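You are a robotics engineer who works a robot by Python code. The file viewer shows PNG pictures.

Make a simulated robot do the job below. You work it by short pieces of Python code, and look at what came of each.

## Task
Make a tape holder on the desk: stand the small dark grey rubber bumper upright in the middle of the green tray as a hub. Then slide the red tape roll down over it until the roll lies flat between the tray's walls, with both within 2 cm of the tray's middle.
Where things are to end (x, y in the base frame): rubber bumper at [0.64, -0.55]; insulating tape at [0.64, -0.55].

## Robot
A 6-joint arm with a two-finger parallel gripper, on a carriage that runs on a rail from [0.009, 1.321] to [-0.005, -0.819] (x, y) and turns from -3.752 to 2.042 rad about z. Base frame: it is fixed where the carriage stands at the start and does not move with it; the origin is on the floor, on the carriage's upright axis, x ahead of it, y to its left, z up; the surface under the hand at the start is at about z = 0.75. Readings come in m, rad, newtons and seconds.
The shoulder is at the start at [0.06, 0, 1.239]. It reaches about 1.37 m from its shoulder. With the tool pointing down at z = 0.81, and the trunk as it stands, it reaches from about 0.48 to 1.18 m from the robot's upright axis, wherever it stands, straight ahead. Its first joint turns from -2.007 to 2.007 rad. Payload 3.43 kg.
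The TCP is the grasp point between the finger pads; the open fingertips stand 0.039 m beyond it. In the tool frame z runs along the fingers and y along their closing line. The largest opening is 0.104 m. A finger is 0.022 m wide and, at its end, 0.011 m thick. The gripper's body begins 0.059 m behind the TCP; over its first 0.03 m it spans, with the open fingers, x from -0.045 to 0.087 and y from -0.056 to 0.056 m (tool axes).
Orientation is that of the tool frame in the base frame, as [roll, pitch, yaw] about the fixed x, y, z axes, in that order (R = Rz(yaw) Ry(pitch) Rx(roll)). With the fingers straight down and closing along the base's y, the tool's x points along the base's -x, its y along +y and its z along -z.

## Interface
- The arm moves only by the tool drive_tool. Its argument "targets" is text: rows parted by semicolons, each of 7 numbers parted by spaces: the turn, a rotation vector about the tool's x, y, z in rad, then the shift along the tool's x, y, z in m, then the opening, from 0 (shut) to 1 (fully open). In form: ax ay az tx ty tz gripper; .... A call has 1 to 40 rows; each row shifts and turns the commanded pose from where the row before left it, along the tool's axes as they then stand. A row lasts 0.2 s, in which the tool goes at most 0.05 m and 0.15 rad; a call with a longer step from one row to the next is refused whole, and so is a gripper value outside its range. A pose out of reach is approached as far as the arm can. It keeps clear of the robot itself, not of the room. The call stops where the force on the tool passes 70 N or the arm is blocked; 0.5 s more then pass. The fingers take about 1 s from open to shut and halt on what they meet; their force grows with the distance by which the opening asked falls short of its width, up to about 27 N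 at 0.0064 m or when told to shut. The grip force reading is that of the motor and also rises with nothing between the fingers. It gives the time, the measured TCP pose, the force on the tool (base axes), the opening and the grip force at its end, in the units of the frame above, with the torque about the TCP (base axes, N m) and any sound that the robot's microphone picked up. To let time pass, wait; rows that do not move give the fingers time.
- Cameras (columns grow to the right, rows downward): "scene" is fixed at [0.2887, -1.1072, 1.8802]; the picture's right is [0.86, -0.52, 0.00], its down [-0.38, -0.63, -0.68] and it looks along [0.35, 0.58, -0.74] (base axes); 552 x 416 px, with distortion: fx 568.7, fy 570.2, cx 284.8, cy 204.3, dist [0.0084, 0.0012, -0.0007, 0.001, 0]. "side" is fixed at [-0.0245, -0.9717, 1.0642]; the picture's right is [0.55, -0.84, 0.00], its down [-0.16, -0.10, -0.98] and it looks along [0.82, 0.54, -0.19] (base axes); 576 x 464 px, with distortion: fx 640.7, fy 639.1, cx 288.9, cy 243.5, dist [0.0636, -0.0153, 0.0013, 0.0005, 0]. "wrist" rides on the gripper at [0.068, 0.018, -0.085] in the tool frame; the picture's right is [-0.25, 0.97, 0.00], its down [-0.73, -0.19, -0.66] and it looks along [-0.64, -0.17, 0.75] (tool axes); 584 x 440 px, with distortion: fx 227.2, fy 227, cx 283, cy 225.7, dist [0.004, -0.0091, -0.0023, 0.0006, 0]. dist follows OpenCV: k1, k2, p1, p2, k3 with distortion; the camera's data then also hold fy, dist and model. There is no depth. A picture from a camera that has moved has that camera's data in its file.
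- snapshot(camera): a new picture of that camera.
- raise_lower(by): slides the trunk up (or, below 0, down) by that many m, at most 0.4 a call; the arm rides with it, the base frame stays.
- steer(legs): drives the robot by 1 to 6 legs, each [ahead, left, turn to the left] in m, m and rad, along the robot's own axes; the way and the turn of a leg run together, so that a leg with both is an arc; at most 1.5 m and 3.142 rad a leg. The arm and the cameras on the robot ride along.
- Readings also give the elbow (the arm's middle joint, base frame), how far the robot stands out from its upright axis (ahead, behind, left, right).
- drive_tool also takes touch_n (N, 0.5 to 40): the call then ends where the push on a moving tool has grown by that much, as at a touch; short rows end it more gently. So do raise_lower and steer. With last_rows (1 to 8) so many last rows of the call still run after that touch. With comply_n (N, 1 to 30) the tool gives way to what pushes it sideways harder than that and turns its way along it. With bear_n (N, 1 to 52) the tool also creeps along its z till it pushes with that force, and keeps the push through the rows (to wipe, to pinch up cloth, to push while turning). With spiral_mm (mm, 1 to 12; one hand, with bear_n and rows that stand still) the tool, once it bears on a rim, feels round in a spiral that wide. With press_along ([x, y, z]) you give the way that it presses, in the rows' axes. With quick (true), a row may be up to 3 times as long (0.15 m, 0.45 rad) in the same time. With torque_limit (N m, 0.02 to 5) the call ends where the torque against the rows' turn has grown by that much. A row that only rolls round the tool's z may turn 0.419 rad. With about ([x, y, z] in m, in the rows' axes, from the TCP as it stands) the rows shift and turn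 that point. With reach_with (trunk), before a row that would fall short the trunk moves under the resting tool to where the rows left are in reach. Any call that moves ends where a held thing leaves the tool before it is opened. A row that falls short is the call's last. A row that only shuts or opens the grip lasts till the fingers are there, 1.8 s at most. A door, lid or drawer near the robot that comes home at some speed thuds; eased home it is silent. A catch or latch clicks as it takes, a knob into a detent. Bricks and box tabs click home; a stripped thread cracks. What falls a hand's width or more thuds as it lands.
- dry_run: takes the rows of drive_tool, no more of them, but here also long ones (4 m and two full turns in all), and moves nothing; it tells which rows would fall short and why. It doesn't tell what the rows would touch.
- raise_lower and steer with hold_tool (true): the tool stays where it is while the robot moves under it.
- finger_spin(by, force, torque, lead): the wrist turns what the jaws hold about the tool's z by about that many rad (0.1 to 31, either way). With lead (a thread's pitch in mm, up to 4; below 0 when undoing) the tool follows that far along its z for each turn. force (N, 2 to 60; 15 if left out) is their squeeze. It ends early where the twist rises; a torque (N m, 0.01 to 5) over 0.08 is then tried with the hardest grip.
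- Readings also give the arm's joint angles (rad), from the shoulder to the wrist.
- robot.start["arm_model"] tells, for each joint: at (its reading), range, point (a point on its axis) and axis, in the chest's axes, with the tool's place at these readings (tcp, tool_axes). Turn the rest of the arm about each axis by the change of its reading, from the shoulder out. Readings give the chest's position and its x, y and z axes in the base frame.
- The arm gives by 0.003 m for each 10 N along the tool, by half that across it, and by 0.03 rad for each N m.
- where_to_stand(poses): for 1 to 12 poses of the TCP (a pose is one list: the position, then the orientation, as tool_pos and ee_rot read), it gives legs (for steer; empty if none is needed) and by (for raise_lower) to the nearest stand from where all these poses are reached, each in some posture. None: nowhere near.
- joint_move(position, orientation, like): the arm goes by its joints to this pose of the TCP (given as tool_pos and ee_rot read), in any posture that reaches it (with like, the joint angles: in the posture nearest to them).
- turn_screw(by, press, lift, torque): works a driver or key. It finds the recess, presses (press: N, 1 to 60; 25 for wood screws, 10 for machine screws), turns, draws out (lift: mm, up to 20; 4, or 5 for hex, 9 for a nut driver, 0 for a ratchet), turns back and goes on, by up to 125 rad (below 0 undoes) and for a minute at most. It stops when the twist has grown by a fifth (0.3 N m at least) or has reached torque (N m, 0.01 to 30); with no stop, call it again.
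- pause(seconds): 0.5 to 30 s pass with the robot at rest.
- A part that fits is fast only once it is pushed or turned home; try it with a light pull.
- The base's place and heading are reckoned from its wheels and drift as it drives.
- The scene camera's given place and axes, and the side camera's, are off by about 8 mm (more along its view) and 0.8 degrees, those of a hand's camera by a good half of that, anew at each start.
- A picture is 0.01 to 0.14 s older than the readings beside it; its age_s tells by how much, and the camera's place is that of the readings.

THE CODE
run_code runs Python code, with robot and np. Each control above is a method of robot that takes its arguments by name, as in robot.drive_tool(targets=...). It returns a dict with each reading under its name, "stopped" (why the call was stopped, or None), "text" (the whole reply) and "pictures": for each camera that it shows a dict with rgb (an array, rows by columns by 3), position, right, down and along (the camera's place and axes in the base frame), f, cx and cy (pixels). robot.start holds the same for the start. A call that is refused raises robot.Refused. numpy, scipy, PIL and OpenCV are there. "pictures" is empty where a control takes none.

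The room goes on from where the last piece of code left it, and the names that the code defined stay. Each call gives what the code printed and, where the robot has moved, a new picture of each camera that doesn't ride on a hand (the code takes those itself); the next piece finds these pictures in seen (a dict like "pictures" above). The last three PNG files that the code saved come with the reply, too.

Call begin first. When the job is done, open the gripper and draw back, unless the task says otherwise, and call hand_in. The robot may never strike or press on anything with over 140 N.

Request:
begin()

```text
The code runs in /workdir/runs/start0.
clock: 0.0
tool_pos: [0.8468, 0.0959, 1.0693]
ee_rot: [-3.141, -0.001, 3.141]
ft_force: [-0.4, -0.4, -0.2]
torque: [-0.01, 0.0, 0.01]
width: 0.1042
grip_force: 0.0
joint angles: [-0.122, 0.829, 0.0, 1.836, 0.0, 0.476, 0.122]
elbow: [0.598, 0.0659, 1.6718]
trunk travel left (down, up): [-0.854, 0.136]
robot x, y, heading: [0.0031, 0.0018, 0.002]
stands out: [0.91, 0.281, 1.552, 1.05]
chest position: [0.0003, -0.0004, 1.2383]
chest axes: [[1.0, 0.0, 0.0], [0.0, 1.0, 0.0], [0.0, 0.0, 1.0]]
at 0 s; pictures: scene, side
```

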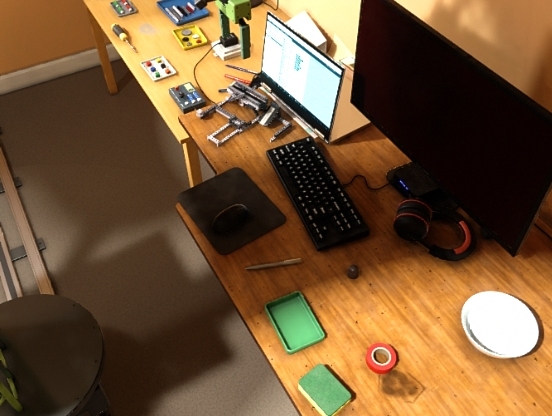

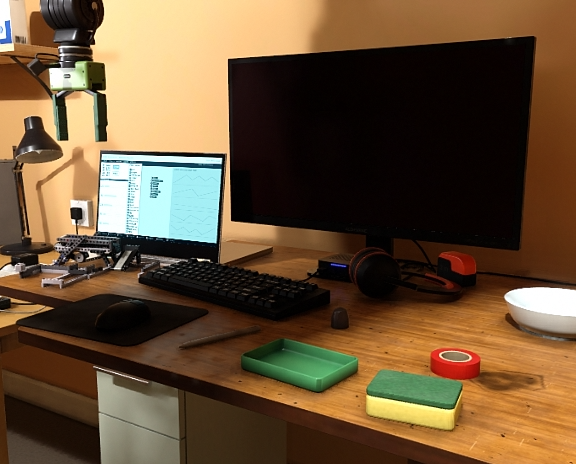

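```python
import cv2, json
from PIL import Image
print(robot.start.keys())
for k,v in robot.start.items():
    if k not in('pictures',): print(k, v)
P=robot.start['pictures']
for k,v in P.items(): print(k,{a:b for a,b in v.items() if a!='rgb'})
def save(img,name,box=None,s=3):
    a=img if box is None else img[box[1]:box[3],box[0]:box[2]]
    Image.fromarray(np.asarray(a).astype(np.uint8)).resize((int(a.shape[1]*s),int(a.shape[0]*s)),Image.BICUBIC).save(name)
save(P['scene']['rgb'],'a.png',(240,240,440,416),5)
save(P['side']['rgb'],'b.png',(220,280,500,450),4)
```

```text
dict_keys(['stopped', 'text', 'clock', 'tool_pos', 'ee_rot', 'ft_force', 'torque', 'width', 'grip_force', 'joint angles', 'elbow', 'trunk travel left (down, up)', 'robot x, y, heading', 'stands out', 'chest position', 'chest axes', 'pictures', 'arm_model'])
stopped None
text clock: 0.0
tool_pos: [0.8468, 0.0959, 1.0693]
ee_rot: [-3.141, -0.001, 3.141]
ft_force: [-0.4, -0.4, -0.2]
torque: [-0.01, 0.0, 0.01]
width: 0.1042
grip_force: 0.0
joint angles: [-0.122, 0.829, 0.0, 1.836, 0.0, 0.476, 0.122]
elbow: [0.598, 0.0659, 1.6718]
trunk travel left (down, up): [-0.854, 0.136]
robot x, y, heading: [0.0031, 0.0018, 0.002]
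stands out: [0.91, 0.281, 1.552, 1.05]
chest position: [0.0003, -0.0004, 1.2383]
chest axes: [[1.0, 0.0, 0.0], [0.0, 1.0, 0.0], [0.0, 0.0, 1.0]]
clock 0.0
tool_pos [0.8468, 0.0959, 1.0693]
ee_rot [-3.141, -0.001, 3.141]
ft_force [-0.4, -0.4, -0.2]
torque [-0.01, 0.0, 0.01]
width 0.1042
grip_force 0.0
joint angles [-0.122, 0.829, 0.0, 1.836, 0.0, 0.476, 0.122]
elbow [0.598, 0.0659, 1.6718]
trunk travel left (down, up) [-0.854, 0.136]
robot x, y, heading [0.0031, 0.0018, 0.002]
stands out [0.91, 0.281, 1.552, 1.05]
chest position [0.0003, -0.0004, 1.2383]
chest axes [[1.0, 0.0, 0.0], [0.0, 1.0, 0.0], [0.0, 0.0, 1.0]]
arm_model {'at': [-0.12217, 0.82833, 0.0, 1.83609, 0.0, 0.477, 0.12217], 'range': [[-1.95477, 1.95477], [-0.31416, 2.70526], [0.0, 0.0], [0.03491, 2.56563], [-2.86234, 2.86234], [-2.00713, 2.00713], [-3.00197, 3.00197]], 'point': [[0.06, 0.0, -0.1], [0.06, 0.0, 0.0], [0.2114, 0.0186, 0.14], [0.5958, 0.0657, 0.4323], [0.7038, 0.079, 0.3229], [0.8463, 0.0965, 0.045], [0.8463, 0.0965, -0.025]], 'axis': [[0.0, 0.0, -1.0], [-0.1218, 0.9926, 0.0], [0.0, 0.0, 0.0], [-0.1218, 0.9926, 0.0], [0.4558, 0.0559, -0.8883], [-0.1218, 0.9926, 0.0], [0.0, 0.0, -1.0]], 'slides': [False, False, False, False, False, False, False], 'tcp': [0.8463, 0.0965, -0.1695], 'tool_axes': [[-1.0, 0.0, 0.0], [0.0, 1.0, 0.0], [0.0, 0.0, -1.0]]}
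scene {'position': array([ 0.2887, -1.1072,  1.8802]), 'right': array([ 0.8567, -0.5158,  0.    ]), 'down': array([-0.3805, -0.6319, -0.6752]), 'along': array([ 0.3483,  0.5785, -0.7376]), 'f': 568.7, 'cx': 284.8, 'cy': 204.3, 'fy': 570.2, 'dist': array([ 0.0084,  0.0012, -0.0007,  0.001 ,  0.    ]), 'model': 'radial', 'age_s': 0.124}
wrist {'position': array([0.7795, 0.1139, 1.1545]), 'right': array([ 0.2549,  0.967 , -0.0012]), 'down': array([ 0.7289, -0.1913,  0.6572]), 'along': array([ 0.6353, -0.1684, -0.7536]), 'f': 227.2, 'cx': 283.0, 'cy': 225.7, 'fy': 227.0, 'dist': array([ 0.004 , -0.0091, -0.0023,  0.0006,  0.    ]), 'model': 'radial', 'age_s': 0.033}
side {'position': array([-0.0245, -0.9717,  1.0642]), 'right': array([ 0.5466, -0.8374,  0.    ]), 'down': array([-0.1562, -0.1019, -0.9825]), 'along': array([ 0.8227,  0.537 , -0.1865]), 'f': 640.7, 'cx': 288.9, 'cy': 243.5, 'fy': 639.1, 'dist': array([ 0.0636, -0.0153,  0.0013,  0.0005,  0.    ]), 'model': 'radial', 'age_s': 0.09}
at 0 s; pictures: a.png, b.png
```

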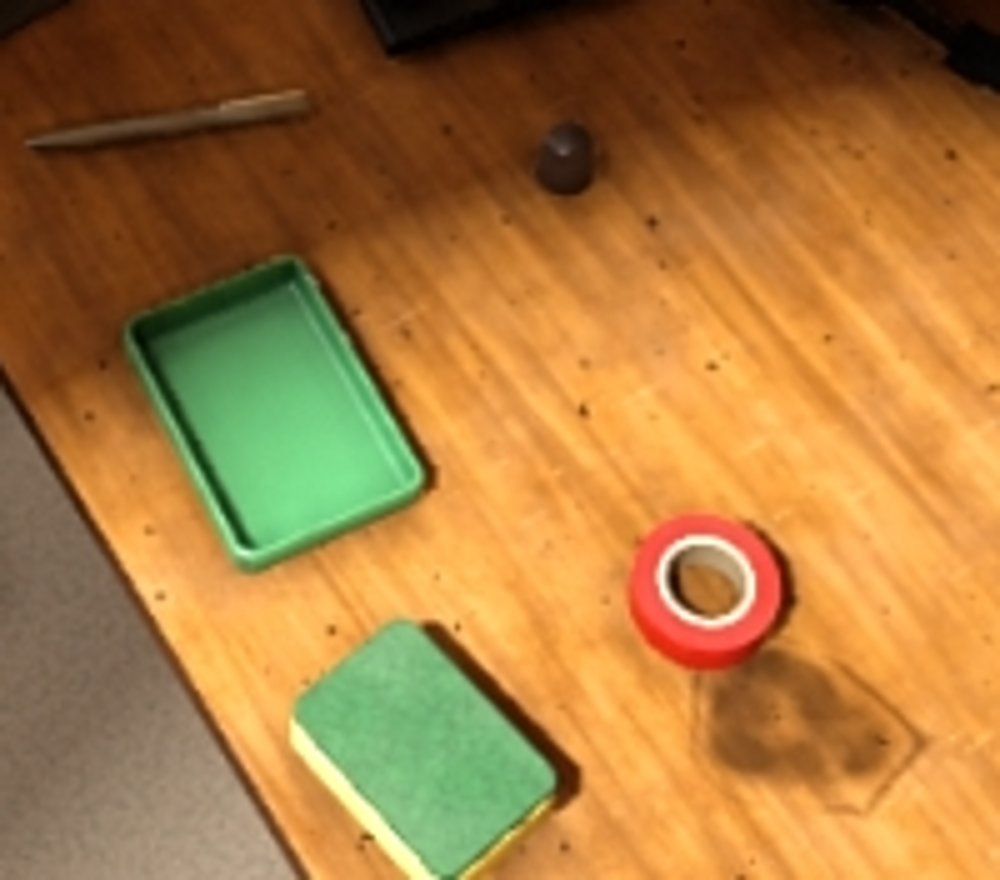

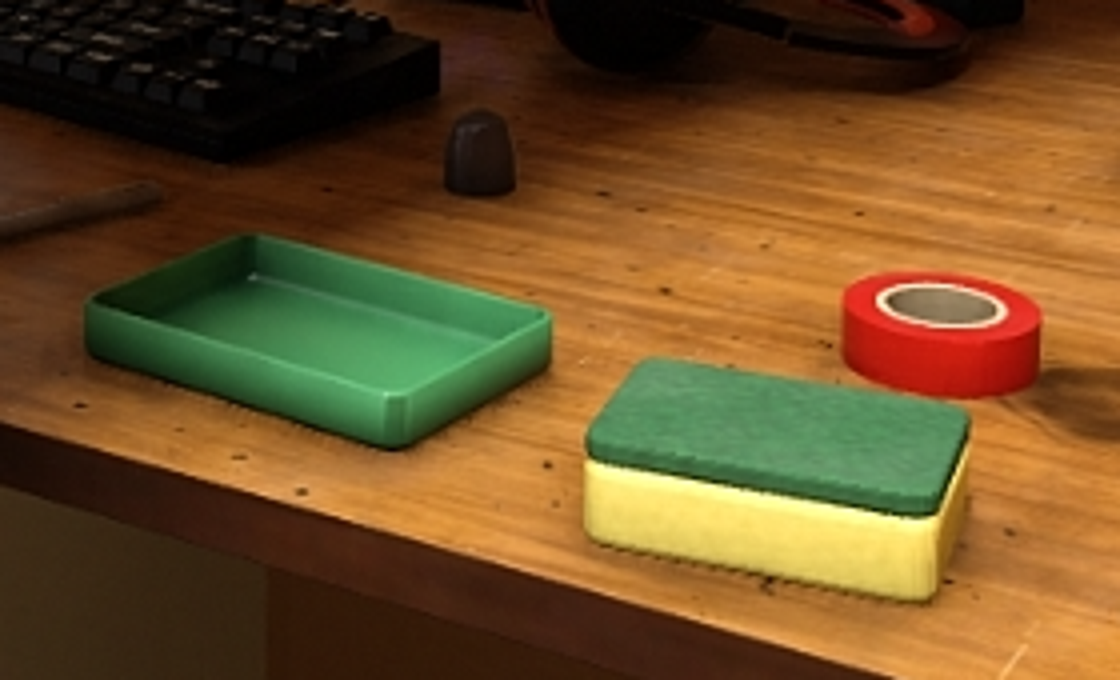

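```python
from scipy.spatial.transform import Rotation as Rot
def K(c): return np.array([[c['f'],0,c['cx']],[0,c.get('fy',c['f']),c['cy']],[0,0,1.]])
def Rc(c): return np.array([c['right'],c['down'],c['along']]).T
def ray(c,u,v):
    p=cv2.undistortPoints(np.array([[[u,v]]],float),K(c),np.array(c['dist'],float))[0,0]
    d=Rc(c)@np.array([p[0],p[1],1.]); return np.array(c['position'],float),d/np.linalg.norm(d)
def onz(c,u,v,z):
    o,d=ray(c,u,v); return o+d*(z-o[2])/d[2]
def proj(c,p):
    p=np.atleast_2d(np.array(p,float)); q=(p-np.array(c['position']))@Rc(c)
    r,_=cv2.projectPoints(q,np.zeros(3),np.zeros(3),K(c),np.array(c['dist'],float)); return r[:,0]
def tri(obs):
    A=np.zeros((3,3));b=np.zeros(3)
    for c,u,v in obs:
        o,d=ray(c,u,v);M=np.eye(3)-np.outer(d,d);A+=M;b+=M@o
    p=np.linalg.solve(A,b)
    return p,[np.round(proj(c,p)[0]-[u,v],1) for c,u,v in obs]
np.set_printoptions(precision=4,suppress=True)
sc,sd=P['scene'],P['side']
def A(x,y): return (sc,240+x/5-.4,240+y/5-.4)
def B(x,y): return (sd,220+x/4-.4,280+y/4-.4)
print('tape top',tri([A(706,580),B(941,304)]))
print('bumper top',tri([A(568,135),B(480,111)]))
for a,b in [((125,325),(84,303)),((296,253),(250,233)),((428,478),(554,311)),((243,565),(398,398))]:
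    print('tray',tri([A(*a),B(*b)]))
print(onz(*A(565,170),.75),onz(*B(480,186),.75))
save(P['wrist']['rgb'],'a.png',None,2)
```

```text
tape top (array([ 0.7667, -0.7135,  0.7622]), [array([0.5, 0.4]), array([-1. , -0.4])])
bumper top (array([ 0.8484, -0.4975,  0.7723]), [array([0.4, 0.3]), array([-0.7, -0.2])])
tray (array([ 0.6177, -0.4737,  0.7596]), [array([0.7, 0.4]), array([-1.4, -0.5])])
tray (array([ 0.7059, -0.481 ,  0.7597]), [array([0.7, 0.5]), array([-1.3, -0.4])])
tray (array([ 0.6922, -0.6107,  0.7614]), [array([0.3, 0.3]), array([-0.7, -0.2])])
tray (array([ 0.6006, -0.6052,  0.7622]), [array([0.5, 0.4]), array([-1.1, -0.4])])
[ 0.846  -0.5001  0.75  ] [ 0.8239 -0.5125  0.75  ]
at 0 s; pictures: a.png
```

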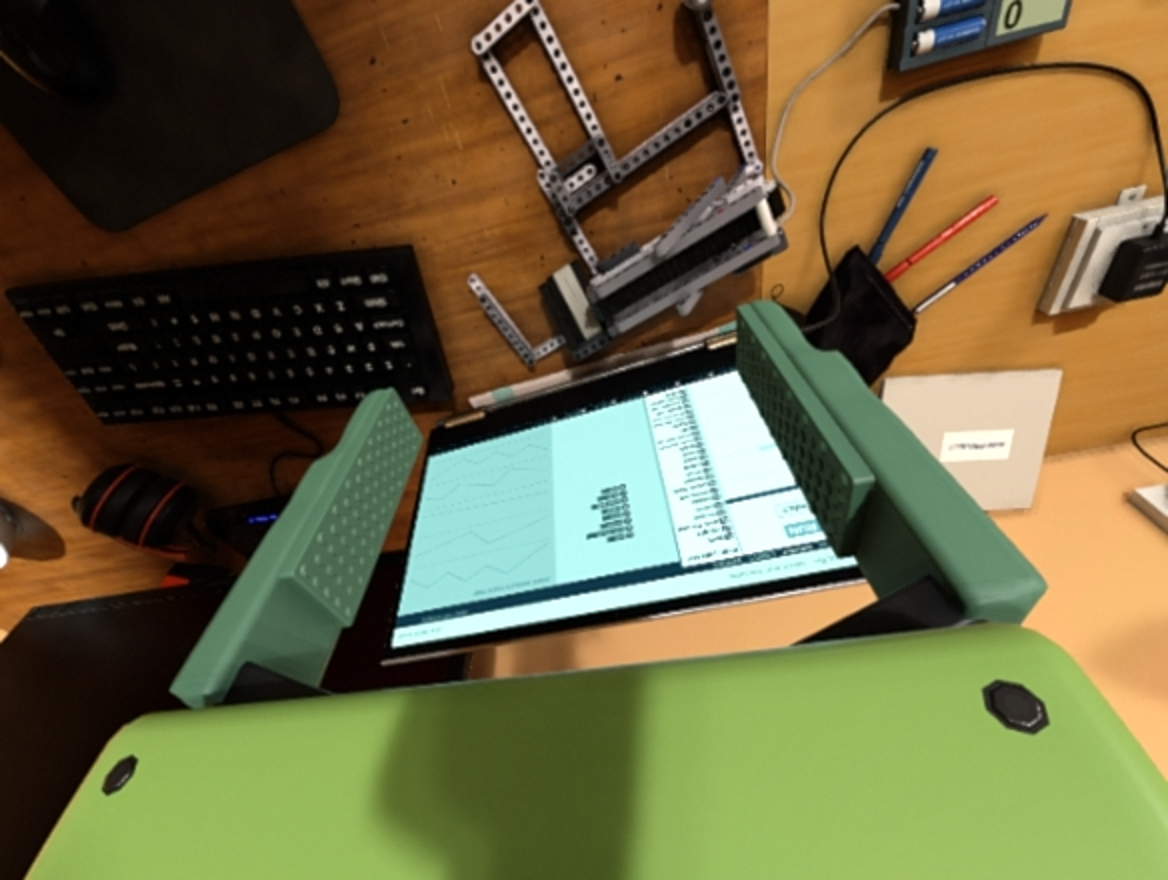

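```python
print('mon BR',tri([(sc,515,255),(sd,519,249)]))
print('mon BL',tri([(sc,352,100),(sd,231,221)]))
print('laptop TR',tri([(sc,345,66),(sd,225,153)]))
S={'r':robot.start}
def Rof(r): return Rot.from_euler('xyz',r['ee_rot'])
def down(yaw=0.0): return Rot.from_euler('z',yaw)*Rot.from_matrix(np.diag([-1.,1,-1]))
def rows_to(p,R=None,g=1.0,step=0.04,astep=0.12,frm=None):
    r=S['r']
    p0,R0=(np.array(r['tool_pos']),Rof(r)) if frm is None else frm
    if R is None: R=R0
    p=np.array(p,float)
    rv=(R0.inv()*R).as_rotvec()
    n=int(max(1,np.ceil(np.linalg.norm(p-p0)/step),np.ceil(np.linalg.norm(rv)/astep)))
    out=[];Rk=R0
    for i in range(n):
        t=Rk.inv().apply((p-p0)/n)
        out.append(list(rv/n)+list(t)+[g]); Rk=Rk*Rot.from_rotvec(rv/n)
    return out
def txt(rows): return '; '.join(' '.join('%.6f'%x for x in r) for r in rows)
def show(r):
    print({k:r.get(k) for k in('stopped','clock','tool_pos','ee_rot','ft_force','torque','width','grip_force')})
def drive(rows,**kw):
    r=robot.drive_tool(targets=txt(rows),**kw); S['r']=r; show(r); return r
def go(p,R=None,g=1.0,step=0.04,astep=0.12,**kw):
    return drive(rows_to(p,R,g,step,astep),**kw)
def snap(cam='wrist'):
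    r=robot.snapshot(camera=cam); return r['pictures'][cam]
print(robot.dry_run(targets=txt(rows_to([0.68,-0.55,1.0],down(0))))['text'])
```

```text
mon BR (array([ 1.1509, -0.6968,  0.8389]), [array([-0.1, -0.1]), array([0.2, 0. ])])
mon BL (array([ 1.1758, -0.0233,  0.8298]), [array([-0.3, -0.2]), array([0.4, 0.2])])
laptop TR (array([ 1.1064, -0.0639,  0.996 ]), [array([-0.1, -0.1]), array([0.2, 0.1])])
would fall short: row 10, 11, 12, 13, 14, 15, 16, 17 (row 10: the arm would meet the robot's body; short by 0.016 m and 0.0 rad; no clear posture reaches the last pose from here; with reach_with the robot looks for a place from which the rows are in reach)
at 0 s; pictures: scene, side
```

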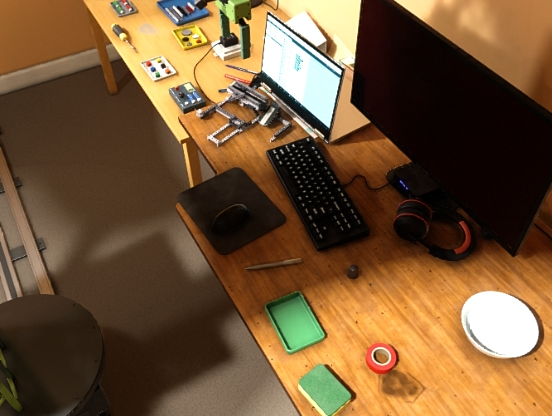

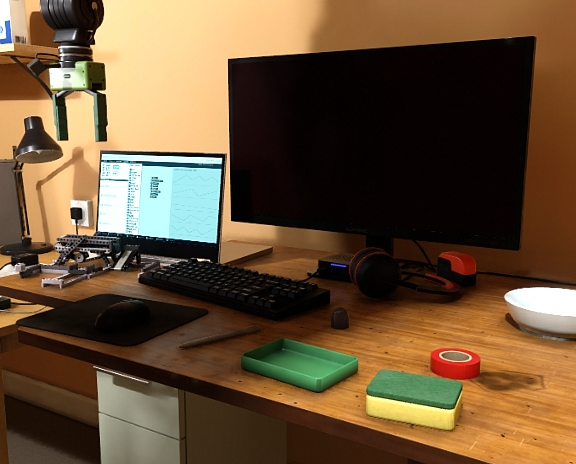

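```python
def pose(p,R): return list(map(float,p))+list(map(float,R.as_euler('xyz')))
ps=[pose(p,down(y)) for p,y in [([0.64,-0.55,0.79],0),([0.64,-0.55,0.79],1.57),([0.64,-0.55,0.79],-1.57),([0.64,-0.55,1.0],0),([0.84,-0.5,0.79],0),([0.84,-0.5,0.95],0),([0.76,-0.71,0.79],0),([0.76,-0.71,0.95],0),([0.76,-0.71,0.79],1.57),([0.76,-0.71,0.79],-1.57)]]
r=robot.where_to_stand(poses=ps); print(r['text'])
r=robot.where_to_stand(poses=[ps[i] for i in(0,3,4,5,6,7)]); print(r['text'])
```

```text
legs: [[-0.0015, -0.2295, 0.0], [0.0, 0.0, -0.262]]
by: 0.0
legs: [[-0.0015, -0.2295, 0.0], [0.0, 0.0, -0.262]]
by: 0.0
at 0 s; pictures: scene, side
```

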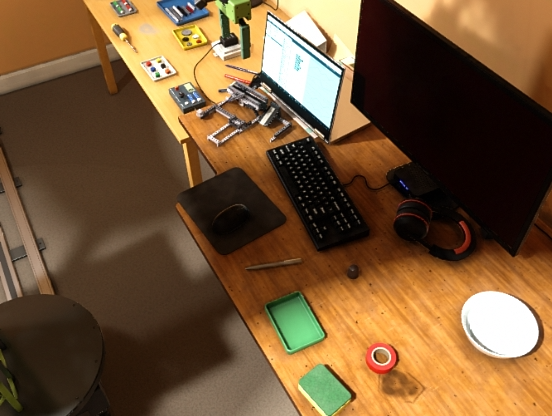

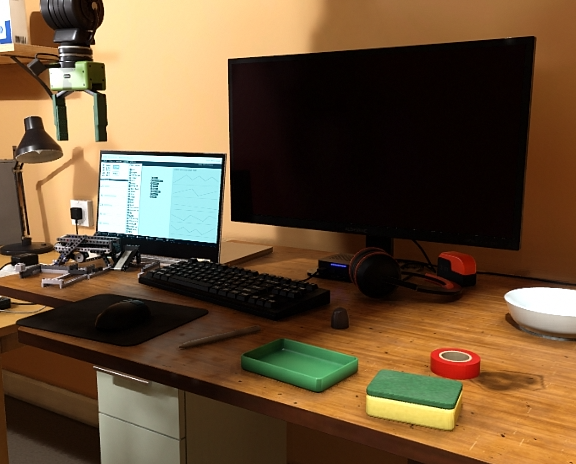

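```python
r=robot.steer(legs=[[-0.003,-0.53,0.0]]); S['r']=r; print(r['text'])
for p in ([0.64,-0.55,0.79],[0.84,-0.5,0.79],[0.76,-0.71,0.79]):
    print(robot.dry_run(targets=txt(rows_to(p,down(0))))['text'])
w=snap(); save(w['rgb'],'a.png',None,2)
```

```text
clock: 3.5
tool_pos: [0.8418, -0.4231, 1.0714]
ee_rot: [-3.141, 0.001, -3.135]
ft_force: [-0.6, 0.1, 0.3]
torque: [0.0, 0.01, 0.01]
width: 0.1042
grip_force: 0.0
joint angles: [-0.122, 0.829, 0.0, 1.836, 0.0, 0.476, 0.122]
elbow: [0.5891, -0.4555, 1.6703]
trunk travel left (down, up): [-0.854, 0.136]
robot x, y, heading: [-0.004, -0.5311, 0.008]
stands out: [0.909, 0.281, 2.078, 0.525]
chest position: [-0.0043, -0.5257, 1.239]
chest axes: [[1.0, 0.0066, 0.0001], [-0.0066, 1.0, 0.0], [-0.0001, 0.0, 1.0]]
every row is in reach
every row is in reach
every row is in reach
at 4 s; pictures: scene, side, a.png
```

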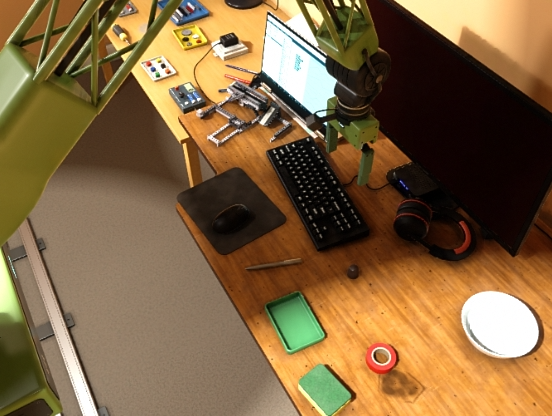

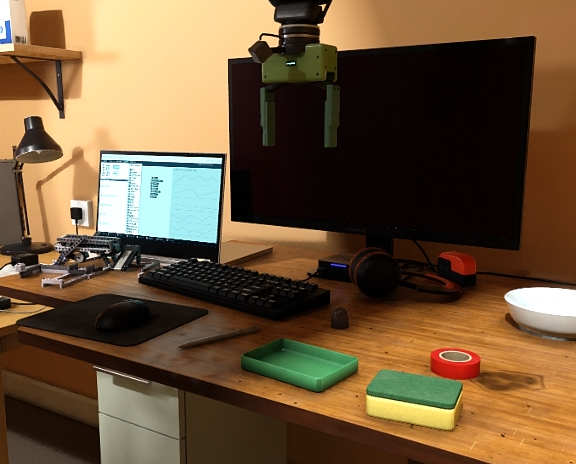

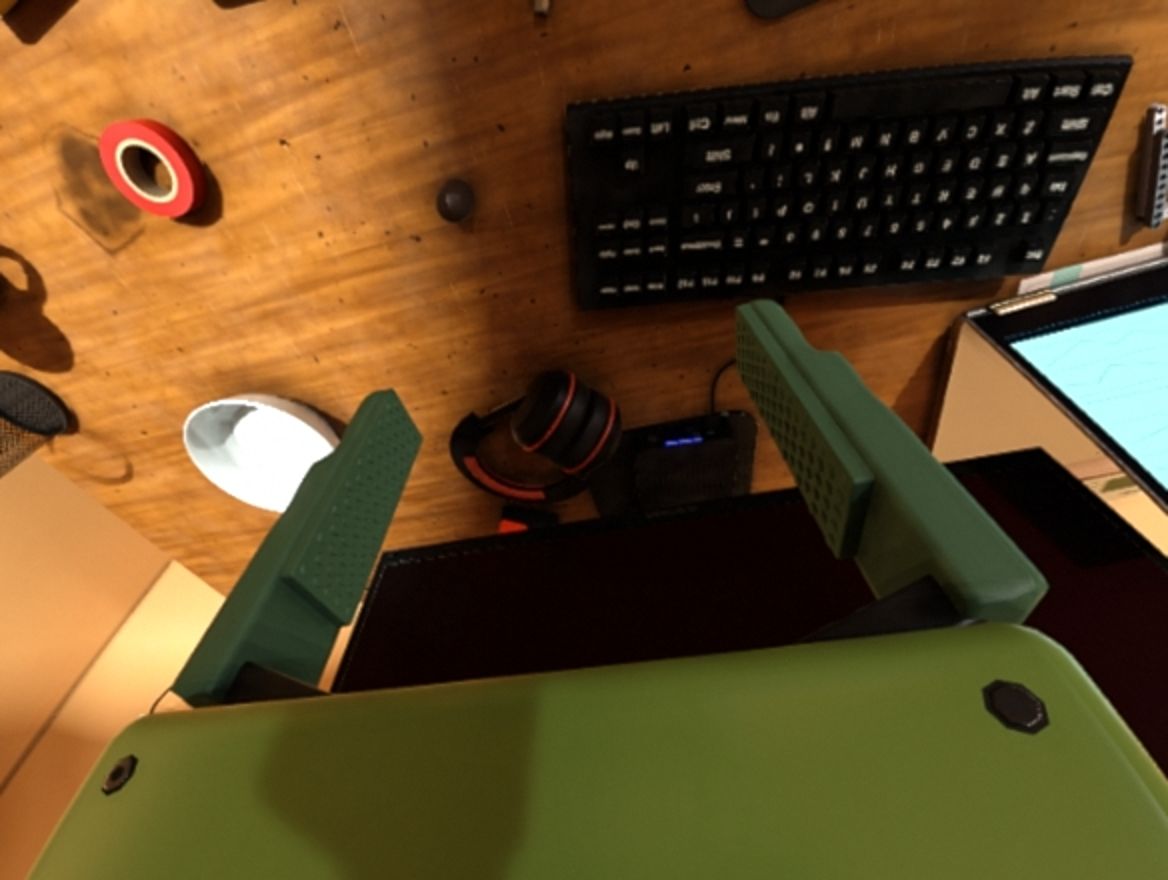

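```python
V={}
def view(name):
    r=robot.snapshot(camera='wrist'); w=r['pictures']['wrist']
    w['tp']=np.array(S['r']['tool_pos']); w['tR']=Rof(S['r']); V[name]=w; return w
view('hi')
go([0.64,-0.55,0.90],down(0)); w=view('tray1'); save(w['rgb'],'a.png',None,2)
go([0.76,-0.71,0.87],down(0)); w=view('tape1'); save(w['rgb'],'b.png',None,2)
go([0.84,-0.50,0.87],down(0)); w=view('bump1'); save(w['rgb'],'c.png',None,2)
```

```text
{'stopped': None, 'clock': 5.6, 'tool_pos': [0.6388, -0.5484, 0.8967], 'ee_rot': [-3.14, 0.004, 3.14], 'ft_force': [0.0, -0.7, 0.5], 'torque': [-0.01, 0.02, 0.01], 'width': 0.1042, 'grip_force': 0.1}
{'stopped': None, 'clock': 7.3, 'tool_pos': [0.7614, -0.711, 0.8704], 'ee_rot': [3.139, -0.007, 3.141], 'ft_force': [0.3, 0.9, 0.0], 'torque': [-0.05, 0.0, 0.01], 'width': 0.1042, 'grip_force': 0.0}
{'stopped': None, 'clock': 9.0, 'tool_pos': [0.8398, -0.5029, 0.8693], 'ee_rot': [3.14, 0.004, 3.139], 'ft_force': [0.6, -0.4, -0.3], 'torque': [-0.01, -0.01, 0.0], 'width': 0.1042, 'grip_force': 0.0}
at 9 s; pictures: scene, side, a.png, b.png, c.png
```

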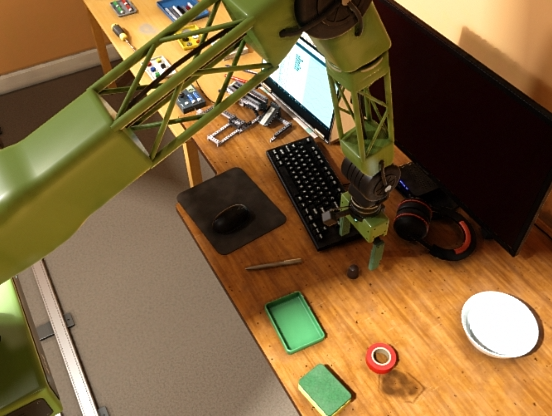

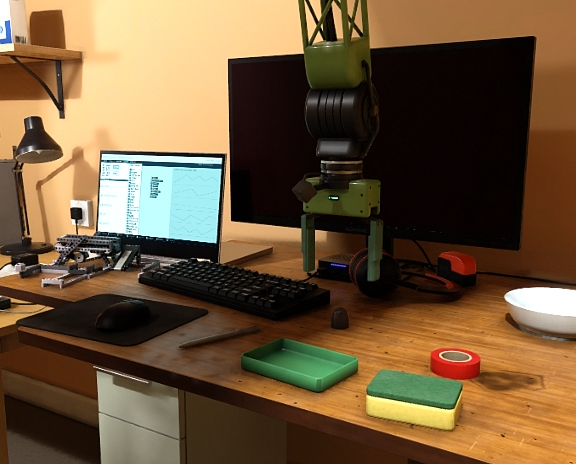

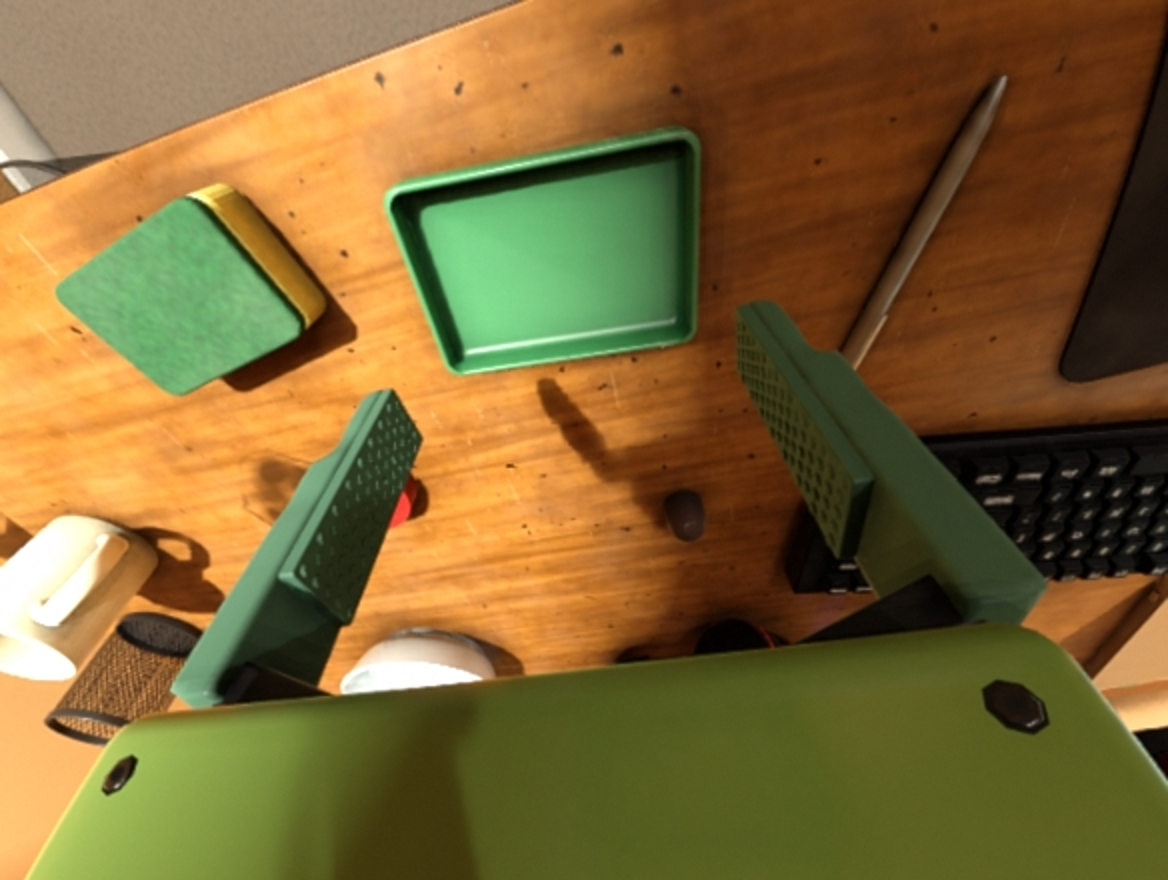

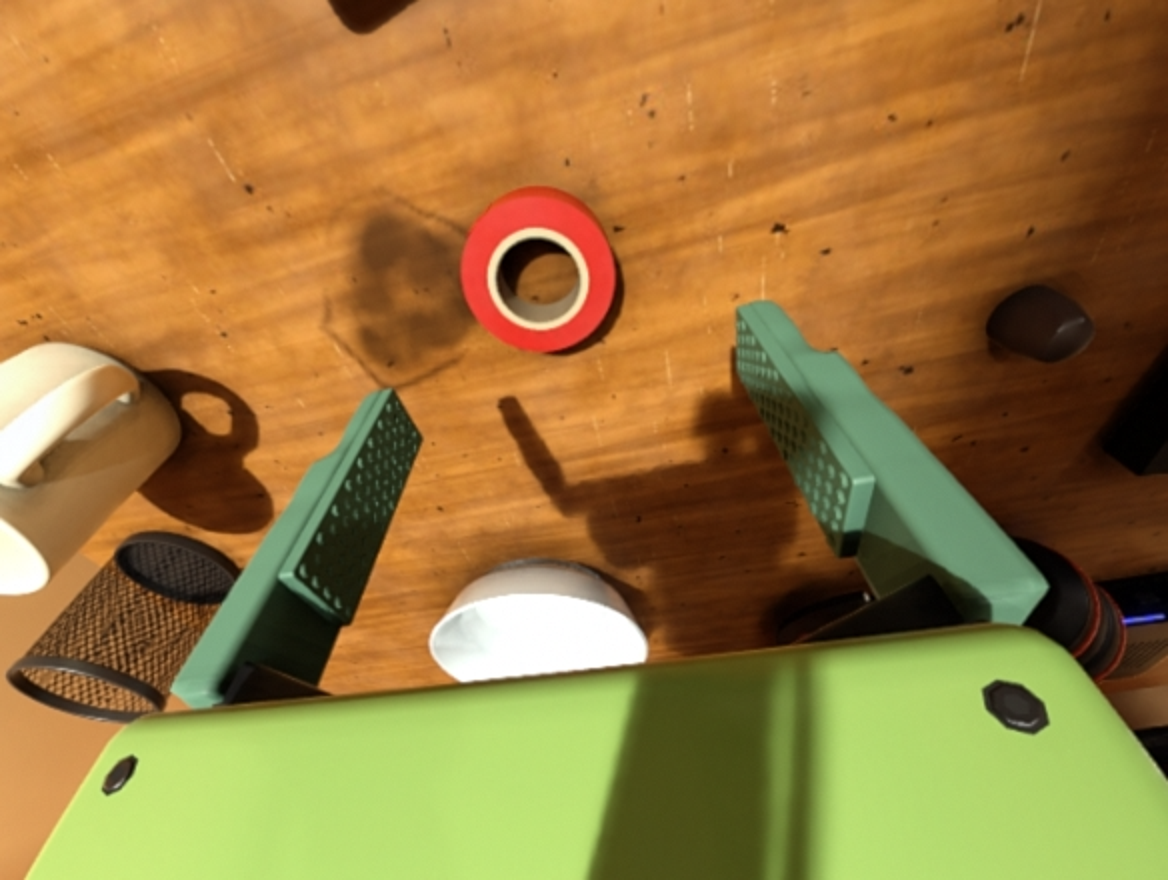

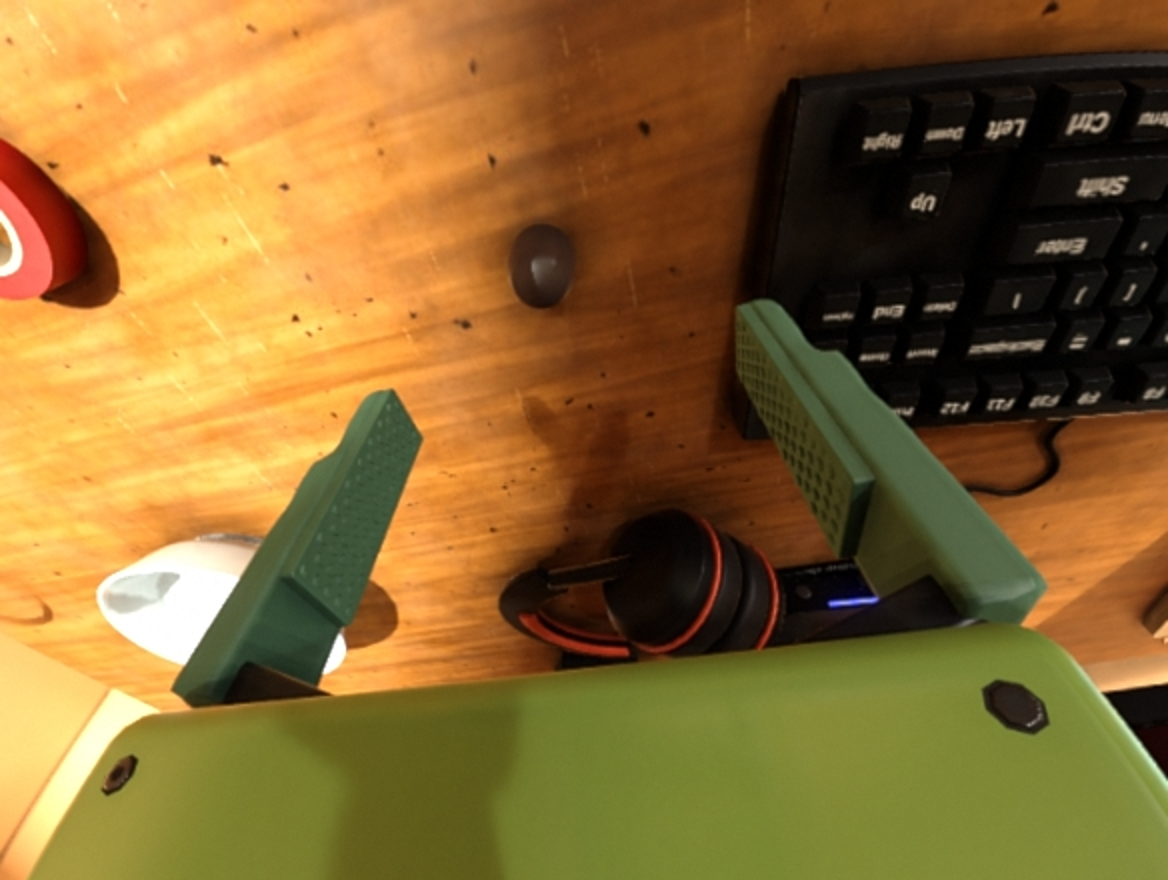

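```python
r=robot.snapshot(camera='wrist'); print(r.keys(), r['text']); print({a:b for a,b in r['pictures']['wrist'].items() if a!='rgb'})
def settle(t=0.5):
    r=robot.pause(seconds=t); S['r']=r; return r
def view(name):
    settle()
    r=robot.snapshot(camera='wrist'); w=r['pictures']['wrist']
    w['tp']=np.array(S['r']['tool_pos']); w['tR']=Rof(S['r']); V[name]=w; print(name,w['tp'],S['r']['ee_rot']); return w
view('c0')
for i,(p,y) in enumerate([([0.76,-0.60,0.88],0),([0.76,-0.60,0.88],0.8),([0.76,-0.60,0.88],1.57),([0.74,-0.58,0.92],0.4),([0.76,-0.60,0.88],-0.8),([0.76,-0.60,0.88],-1.57),([0.70,-0.56,0.87],-1.0)]):
    go(p,down(y)); w=view('c%d'%(i+1))
save(V['c3']['rgb'],'a.png',None,2);save(V['c6']['rgb'],'b.png',None,2)
```

```text
dict_keys(['stopped', 'text', 'taken', 'pictures']) taken
{'position': array([ 0.772 , -0.4864,  0.9546]), 'right': array([0.2534, 0.9674, 0.0009]), 'down': array([ 0.7269, -0.1911,  0.6597]), 'along': array([ 0.6383, -0.1665, -0.7516]), 'f': 227.2, 'cx': 283.0, 'cy': 225.7, 'fy': 227.0, 'dist': array([ 0.004 , -0.0091, -0.0023,  0.0006,  0.    ]), 'model': 'radial', 'age_s': 0.021}
c0 [ 0.8397 -0.5024  0.8692] [3.138, 0.005, 3.141]
{'stopped': None, 'clock': 10.8, 'tool_pos': [0.761, -0.6004, 0.8825], 'ee_rot': [-3.142, -0.006, -3.141], 'ft_force': [-0.4, -0.8, -0.7], 'torque': [0.01, 0.0, 0.0], 'width': 0.1042, 'grip_force': 0.1}
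c1 [ 0.7614 -0.6004  0.8824] [-3.142, -0.006, -3.141]
{'stopped': None, 'clock': 13.2, 'tool_pos': [0.758, -0.5977, 0.8786], 'ee_rot': [-3.137, 0.004, -2.336], 'ft_force': [-1.1, 1.0, -0.3], 'torque': [0.01, 0.01, 0.0], 'width': 0.1042, 'grip_force': 0.1}
c2 [ 0.758  -0.5978  0.8786] [-3.137, 0.002, -2.337]
{'stopped': None, 'clock': 15.4, 'tool_pos': [0.7598, -0.6004, 0.8807], 'ee_rot': [3.141, 0.004, -1.578], 'ft_force': [0.3, 0.0, -0.6], 'torque': [-0.02, -0.01, 0.01], 'width': 0.1042, 'grip_force': 0.0}
c3 [ 0.7597 -0.6003  0.8809] [3.139, 0.004, -1.58]
{'stopped': None, 'clock': 18.3, 'tool_pos': [0.7395, -0.5802, 0.9187], 'ee_rot': [-3.136, 0.001, -2.74], 'ft_force': [-0.5, 0.1, 0.4], 'torque': [0.03, 0.0, 0.02], 'width': 0.1042, 'grip_force': 0.0}
c4 [ 0.7395 -0.5802  0.9187] [-3.136, 0.0, -2.74]
{'stopped': None, 'clock': 21.4, 'tool_pos': [0.7611, -0.5987, 0.8796], 'ee_rot': [3.141, -0.006, 2.344], 'ft_force': [-1.3, -0.5, -0.4], 'torque': [0.04, 0.01, 0.01], 'width': 0.1042, 'grip_force': 0.0}
c5 [ 0.7612 -0.5986  0.8798] [-3.141, -0.007, 2.345]
{'stopped': None, 'clock': 23.6, 'tool_pos': [0.7593, -0.6024, 0.8818], 'ee_rot': [3.14, 0.002, 1.565], 'ft_force': [-0.3, -0.1, -0.5], 'torque': [-0.03, 0.0, 0.01], 'width': 0.1042, 'grip_force': 0.0}
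c6 [ 0.7594 -0.6024  0.8818] [3.138, 0.001, 1.568]
{'stopped': None, 'clock': 25.6, 'tool_pos': [0.6996, -0.5591, 0.8697], 'ee_rot': [3.14, 0.001, 2.146], 'ft_force': [0.7, -0.2, -0.5], 'torque': [0.01, 0.04, -0.01], 'width': 0.1042, 'grip_force': 0.0}
c7 [ 0.6998 -0.5592  0.8696] [3.14, 0.001, 2.146]
at 26 s; pictures: scene, side, a.png, b.png
```

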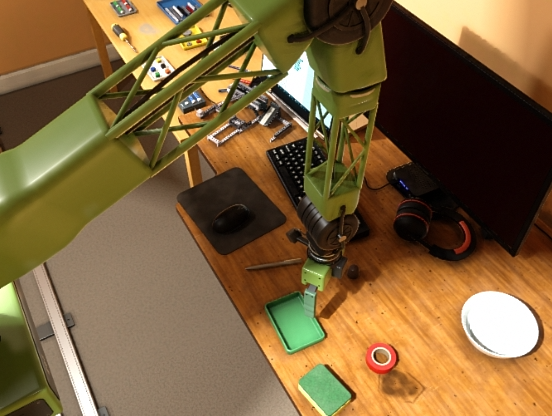

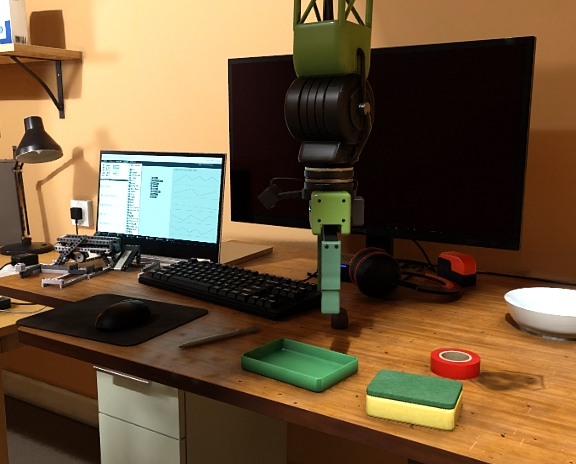

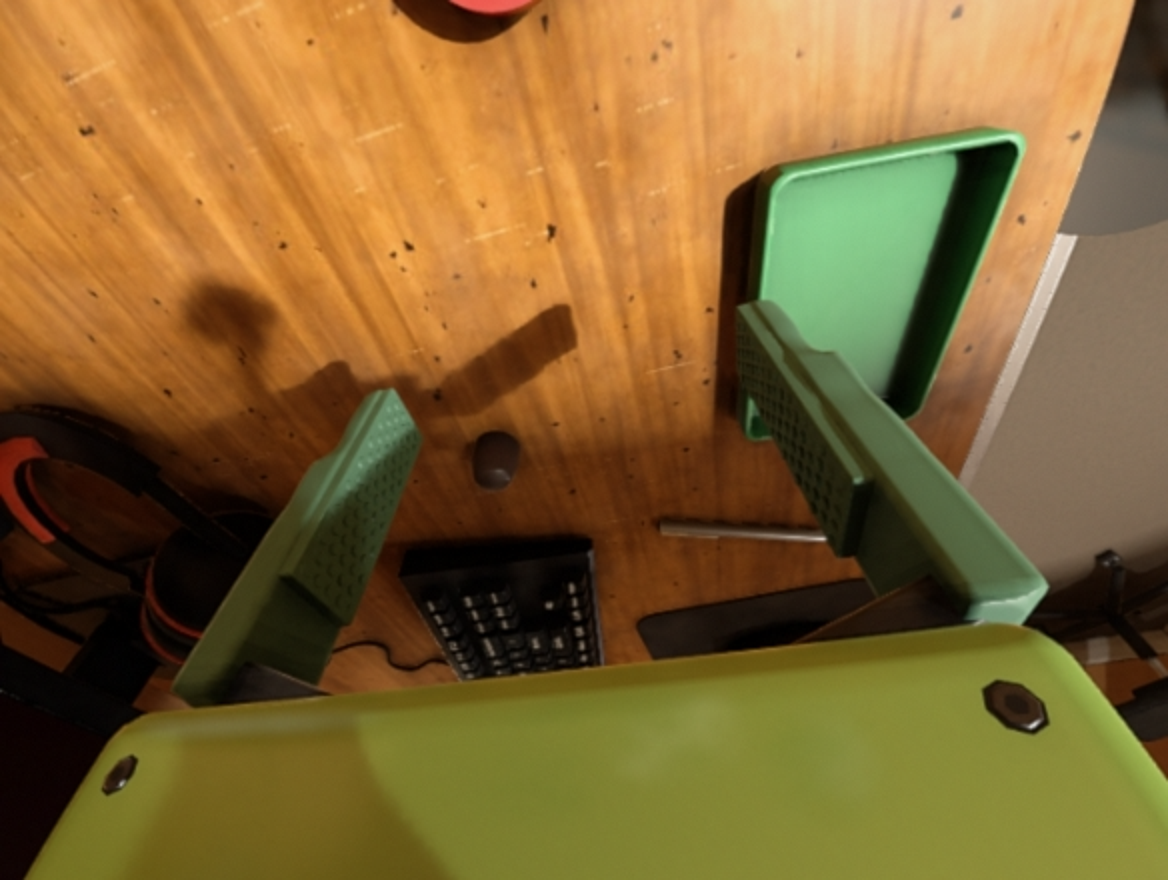

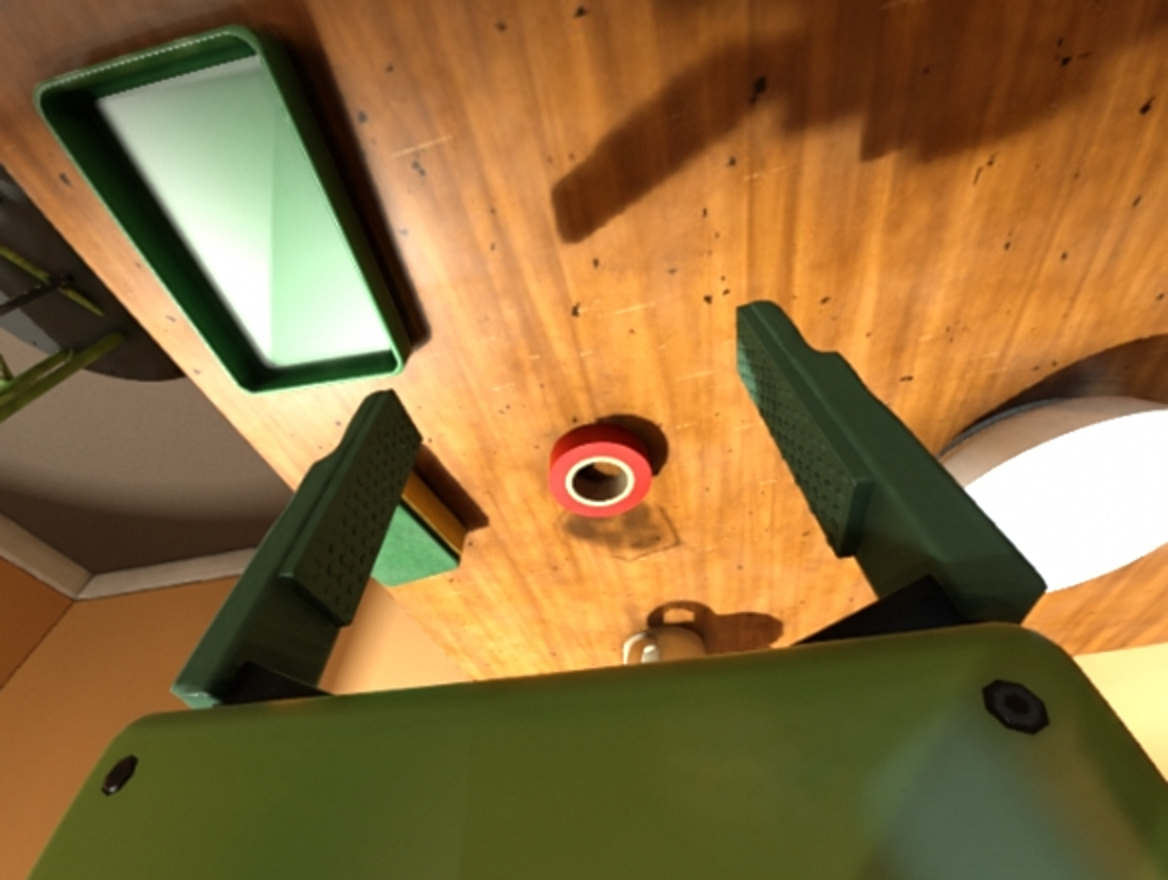

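```python
from scipy.optimize import least_squares
# nominal mount
ms=[(w['tR'].inv().apply(w['position']-w['tp']), (w['tR'].inv()*Rot.from_matrix(Rc(w)))) for k,w in V.items() if k[0]=='c']
m_t=np.mean([m[0] for m in ms],0); m_R=Rot.concatenate([m[1] for m in ms]).mean()
print(m_t, np.std([m[0] for m in ms],0), m_R.as_matrix())
for k,w in V.items():
    w['tR']=Rot.from_matrix(Rc(w))*m_R.inv(); w['tp']=w['position']-w['tR'].apply(m_t)
def cal(w,x):
    c=dict(w); R=Rot.from_matrix(Rc(w)); 
    c['position']=w['position']+R.apply(x[:3]); M=(R*Rot.from_rotvec(x[3:6])).as_matrix()
    c['right'],c['down'],c['along']=M.T; return c
hm=np.ones((440,584),np.uint8)
cv2.fillPoly(hm,[np.array([(0,440),(0,420),(55,350),(80,340),(150,225),(185,188),(202,188),(218,218),(172,338),(400,312),(420,282),(362,185),(362,148),(390,143),(428,172),(530,290),(530,312),(584,370),(584,440)])],0)
X0,X1,Y0,Y1,res=0.55,1.0,-0.85,-0.35,0.0005
gx,gy=np.meshgrid(np.arange(X0,X1,res),np.arange(Y0,Y1,res),indexing='ij')
def fproj(c,p):
    q=(p-np.array(c['position']))@Rc(c); x=q[...,0]/q[...,2]; y=q[...,1]/q[...,2]
    k1,k2,p1,p2,k3=c['dist']; r2=x*x+y*y; d=1+k1*r2+k2*r2*r2
    u=c['f']*(x*d+2*p1*x*y+p2*(r2+2*x*x))+c['cx']; v=c['fy']*(y*d+p1*(r2+2*y*y)+2*p2*x*y)+c['cy']
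    bad=(q[...,2]<0.01)|(r2>3.0); u=np.where(bad,-10,u); v=np.where(bad,-10,v)
    return np.stack([u,v],-1)
def rect(c,z,mask=True):
    uv=fproj(c,np.stack([gx,gy,np.full_like(gx,z)],-1)).astype(np.float32)
    im=cv2.remap(np.asarray(c['rgb']),uv[...,0],uv[...,1],cv2.INTER_CUBIC)
    m=cv2.remap(hm,uv[...,0],uv[...,1],cv2.INTER_NEAREST) if mask else None
    return im,m
def prep(c,z):
    im,m=rect(c,z); f=im.astype(np.float32)
    wood=(f[...,0]>f[...,1]*1.15)&(f[...,1]>f[...,0]*0.3)
    wood=cv2.morphologyEx(wood.astype(np.uint8),cv2.MORPH_CLOSE,np.ones((9,9)))
    g=np.log(f[...,:2].mean(-1)+8); g=cv2.GaussianBlur(g,(0,0),1.2)-cv2.GaussianBlur(g,(0,0),6)
    dist=np.linalg.norm(np.stack([gx,gy,np.full_like(gx,z)],-1)-c['position'],axis=-1)
    mm=cv2.erode((m&wood&(dist<0.36)).astype(np.uint8),np.ones((37,37)))
    return g,mm
def calib(x,z,names,sr=16):
    cs={k:cal(V[k],x) for k in names}; pr={k:prep(cs[k],z) for k in names}
    M=[];h=14
    for i,a in enumerate(names):
        ga,ma=pr[a]
        pts=cv2.goodFeaturesToTrack(ga,150,0.01,14,mask=ma,blockSize=7)
        if pts is None: continue
        for b in names:
            if a==b: continue
            gb,mb=pr[b]
            for (cx,cy) in pts[:,0].astype(int):
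                if not mb[cy,cx] or min(cx,cy)<h+sr or cy+h+sr>=gb.shape[0] or cx+h+sr>=gb.shape[1]: continue
                r=cv2.matchTemplate(gb[cy-h-sr:cy+h+sr+1,cx-h-sr:cx+h+sr+1],ga[cy-h:cy+h+1,cx-h:cx+h+1],cv2.TM_CCOEFF_NORMED)
                _,mx,_,(px,py)=cv2.minMaxLoc(r)
                if mx<0.8 or px in(0,2*sr) or py in(0,2*sr): continue
                dx=px-sr+0.5*(r[py,px-1]-r[py,px+1])/(r[py,px-1]-2*mx+r[py,px+1]); dy=py-sr+0.5*(r[py-1,px]-r[py+1,px])/(r[py-1,px]-2*mx+r[py+1,px])
                pa=np.array([X0+cy*res,Y0+cx*res,z]); pb=pa+[dy*res,dx*res,0]
                da=(pa-cs[a]['position'])@Rc(cs[a]); db=(pb-cs[b]['position'])@Rc(cs[b])
                M.append((i,names.index(b),da,db))
    ia=np.array([m[0] for m in M]);ib=np.array([m[1] for m in M]);da=np.array([m[2] for m in M]);db=np.array([m[3] for m in M])
    def f(y):
        cs=[cal(V[k],y) for k in names]; O=np.array([c['position'] for c in cs]); R=np.array([Rc(c) for c in cs])
        def hit(i,d):
            D=np.einsum('nij,nj->ni',R[i],d); return (O[i]+D*((y[6]-O[i][:,2])/D[:,2])[:,None])[:,:2]
        return np.r_[((hit(ia,da)-hit(ib,db))*1000).ravel(), y[:3]/0.004*1.5,y[3:6]/0.008*1.5]
    y0=np.r_[x,z]; s=least_squares(f,y0,loss='soft_l1',f_scale=0.4,x_scale=0.001)
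    print(len(M),'med before',np.median(abs(f(y0))),'after',np.median(abs(s.fun)),s.x)
    return s.x[:6],s.x[6]
names=list(V.keys())
x,z=calib(np.zeros(6),0.75,names,20)
x,z=calib(x,z,names,8)
XC,ZD=x,z
```

```text
[ 0.0676  0.0179 -0.085 ] [0.0008 0.0012 0.0005] [[-0.2519 -0.7297 -0.6357]
 [ 0.9678 -0.1894 -0.1661]
 [ 0.0008 -0.657   0.7539]]
2832 med before 3.6688713589683175 after 0.4798328797488982 [ 0.003  -0.0371  0.0344  0.0033 -0.0116  0.002   0.7023]
3589 med before 0.47915030154399574 after 0.4939909312262625 [ 0.0029 -0.032   0.0284  0.0037 -0.0115  0.0022  0.7101]
at 26 s; pictures: none, as the robot has not moved
```

```python
for k,w in V.items():
    if k[0]=='c': pass
for m in ms: print(m[0], (m_R.inv()*m[1]).as_rotvec())
zc=m_R.inv().apply([0,0,1.])  # tool z in camera axes
d=XC[:3]@zc; print(d)
XC=XC.copy(); XC[:3]-=d*zc; ZD=ZD+d
print(XC,m_R.apply(XC[:3]),ZD)
# fingers in picture
w=V['c1']
for nm,c in(('nom',w),('cal',cal(w,XC))):
    pts=np.array([[sx*0.011,sy*0.0521,0.039] for sy in(-1,1) for sx in(1,-1)])
    print(nm,proj(c,w['tp']+w['tR'].apply(pts))*2+.5)
ims=[rect(cal(V[k],XC),ZD)[0] for k in('tray1','c1','tape1','c0')]
Image.fromarray(np.vstack([np.hstack(ims[:2]),np.hstack(ims[2:])])).save('a.png')
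save(V['c1']['rgb'],'b.png',(160,130,440,300),5)
```

```text
[ 0.0675  0.0166 -0.0855] [-0.0003 -0.0012 -0.0009]
[ 0.0672  0.0183 -0.0851] [-0.0003 -0.0002  0.0013]
[ 0.0681  0.0168 -0.0858] [ 0.0002 -0.0014  0.0006]
[ 0.0689  0.0175 -0.0851] [ 0.0007  0.0006 -0.0017]
[ 0.0658  0.0187 -0.0846] [ 0.0016  0.0006 -0.0016]
[ 0.0676  0.0169 -0.0855] [-0.001   0.0013  0.0017]
[ 0.0683  0.0185 -0.0846] [-0.0003  0.0013 -0.0001]
[ 0.0676  0.0203 -0.0841] [-0.0005 -0.0009  0.0006]
0.0423917048358827
[ 0.0028 -0.0041 -0.0036  0.0037 -0.0115  0.0022] [0.0046 0.0041 0.    ] 0.7525246174647368
nom [[394.4347 365.0792]
 [426.2577 420.0073]
 [740.9921 280.1826]
 [741.475  350.7491]]
cal [[395.7239 382.6563]
 [427.0122 434.6289]
 [731.2109 300.7569]
 [733.4234 367.6867]]
at 26 s; pictures: a.png, b.png
```

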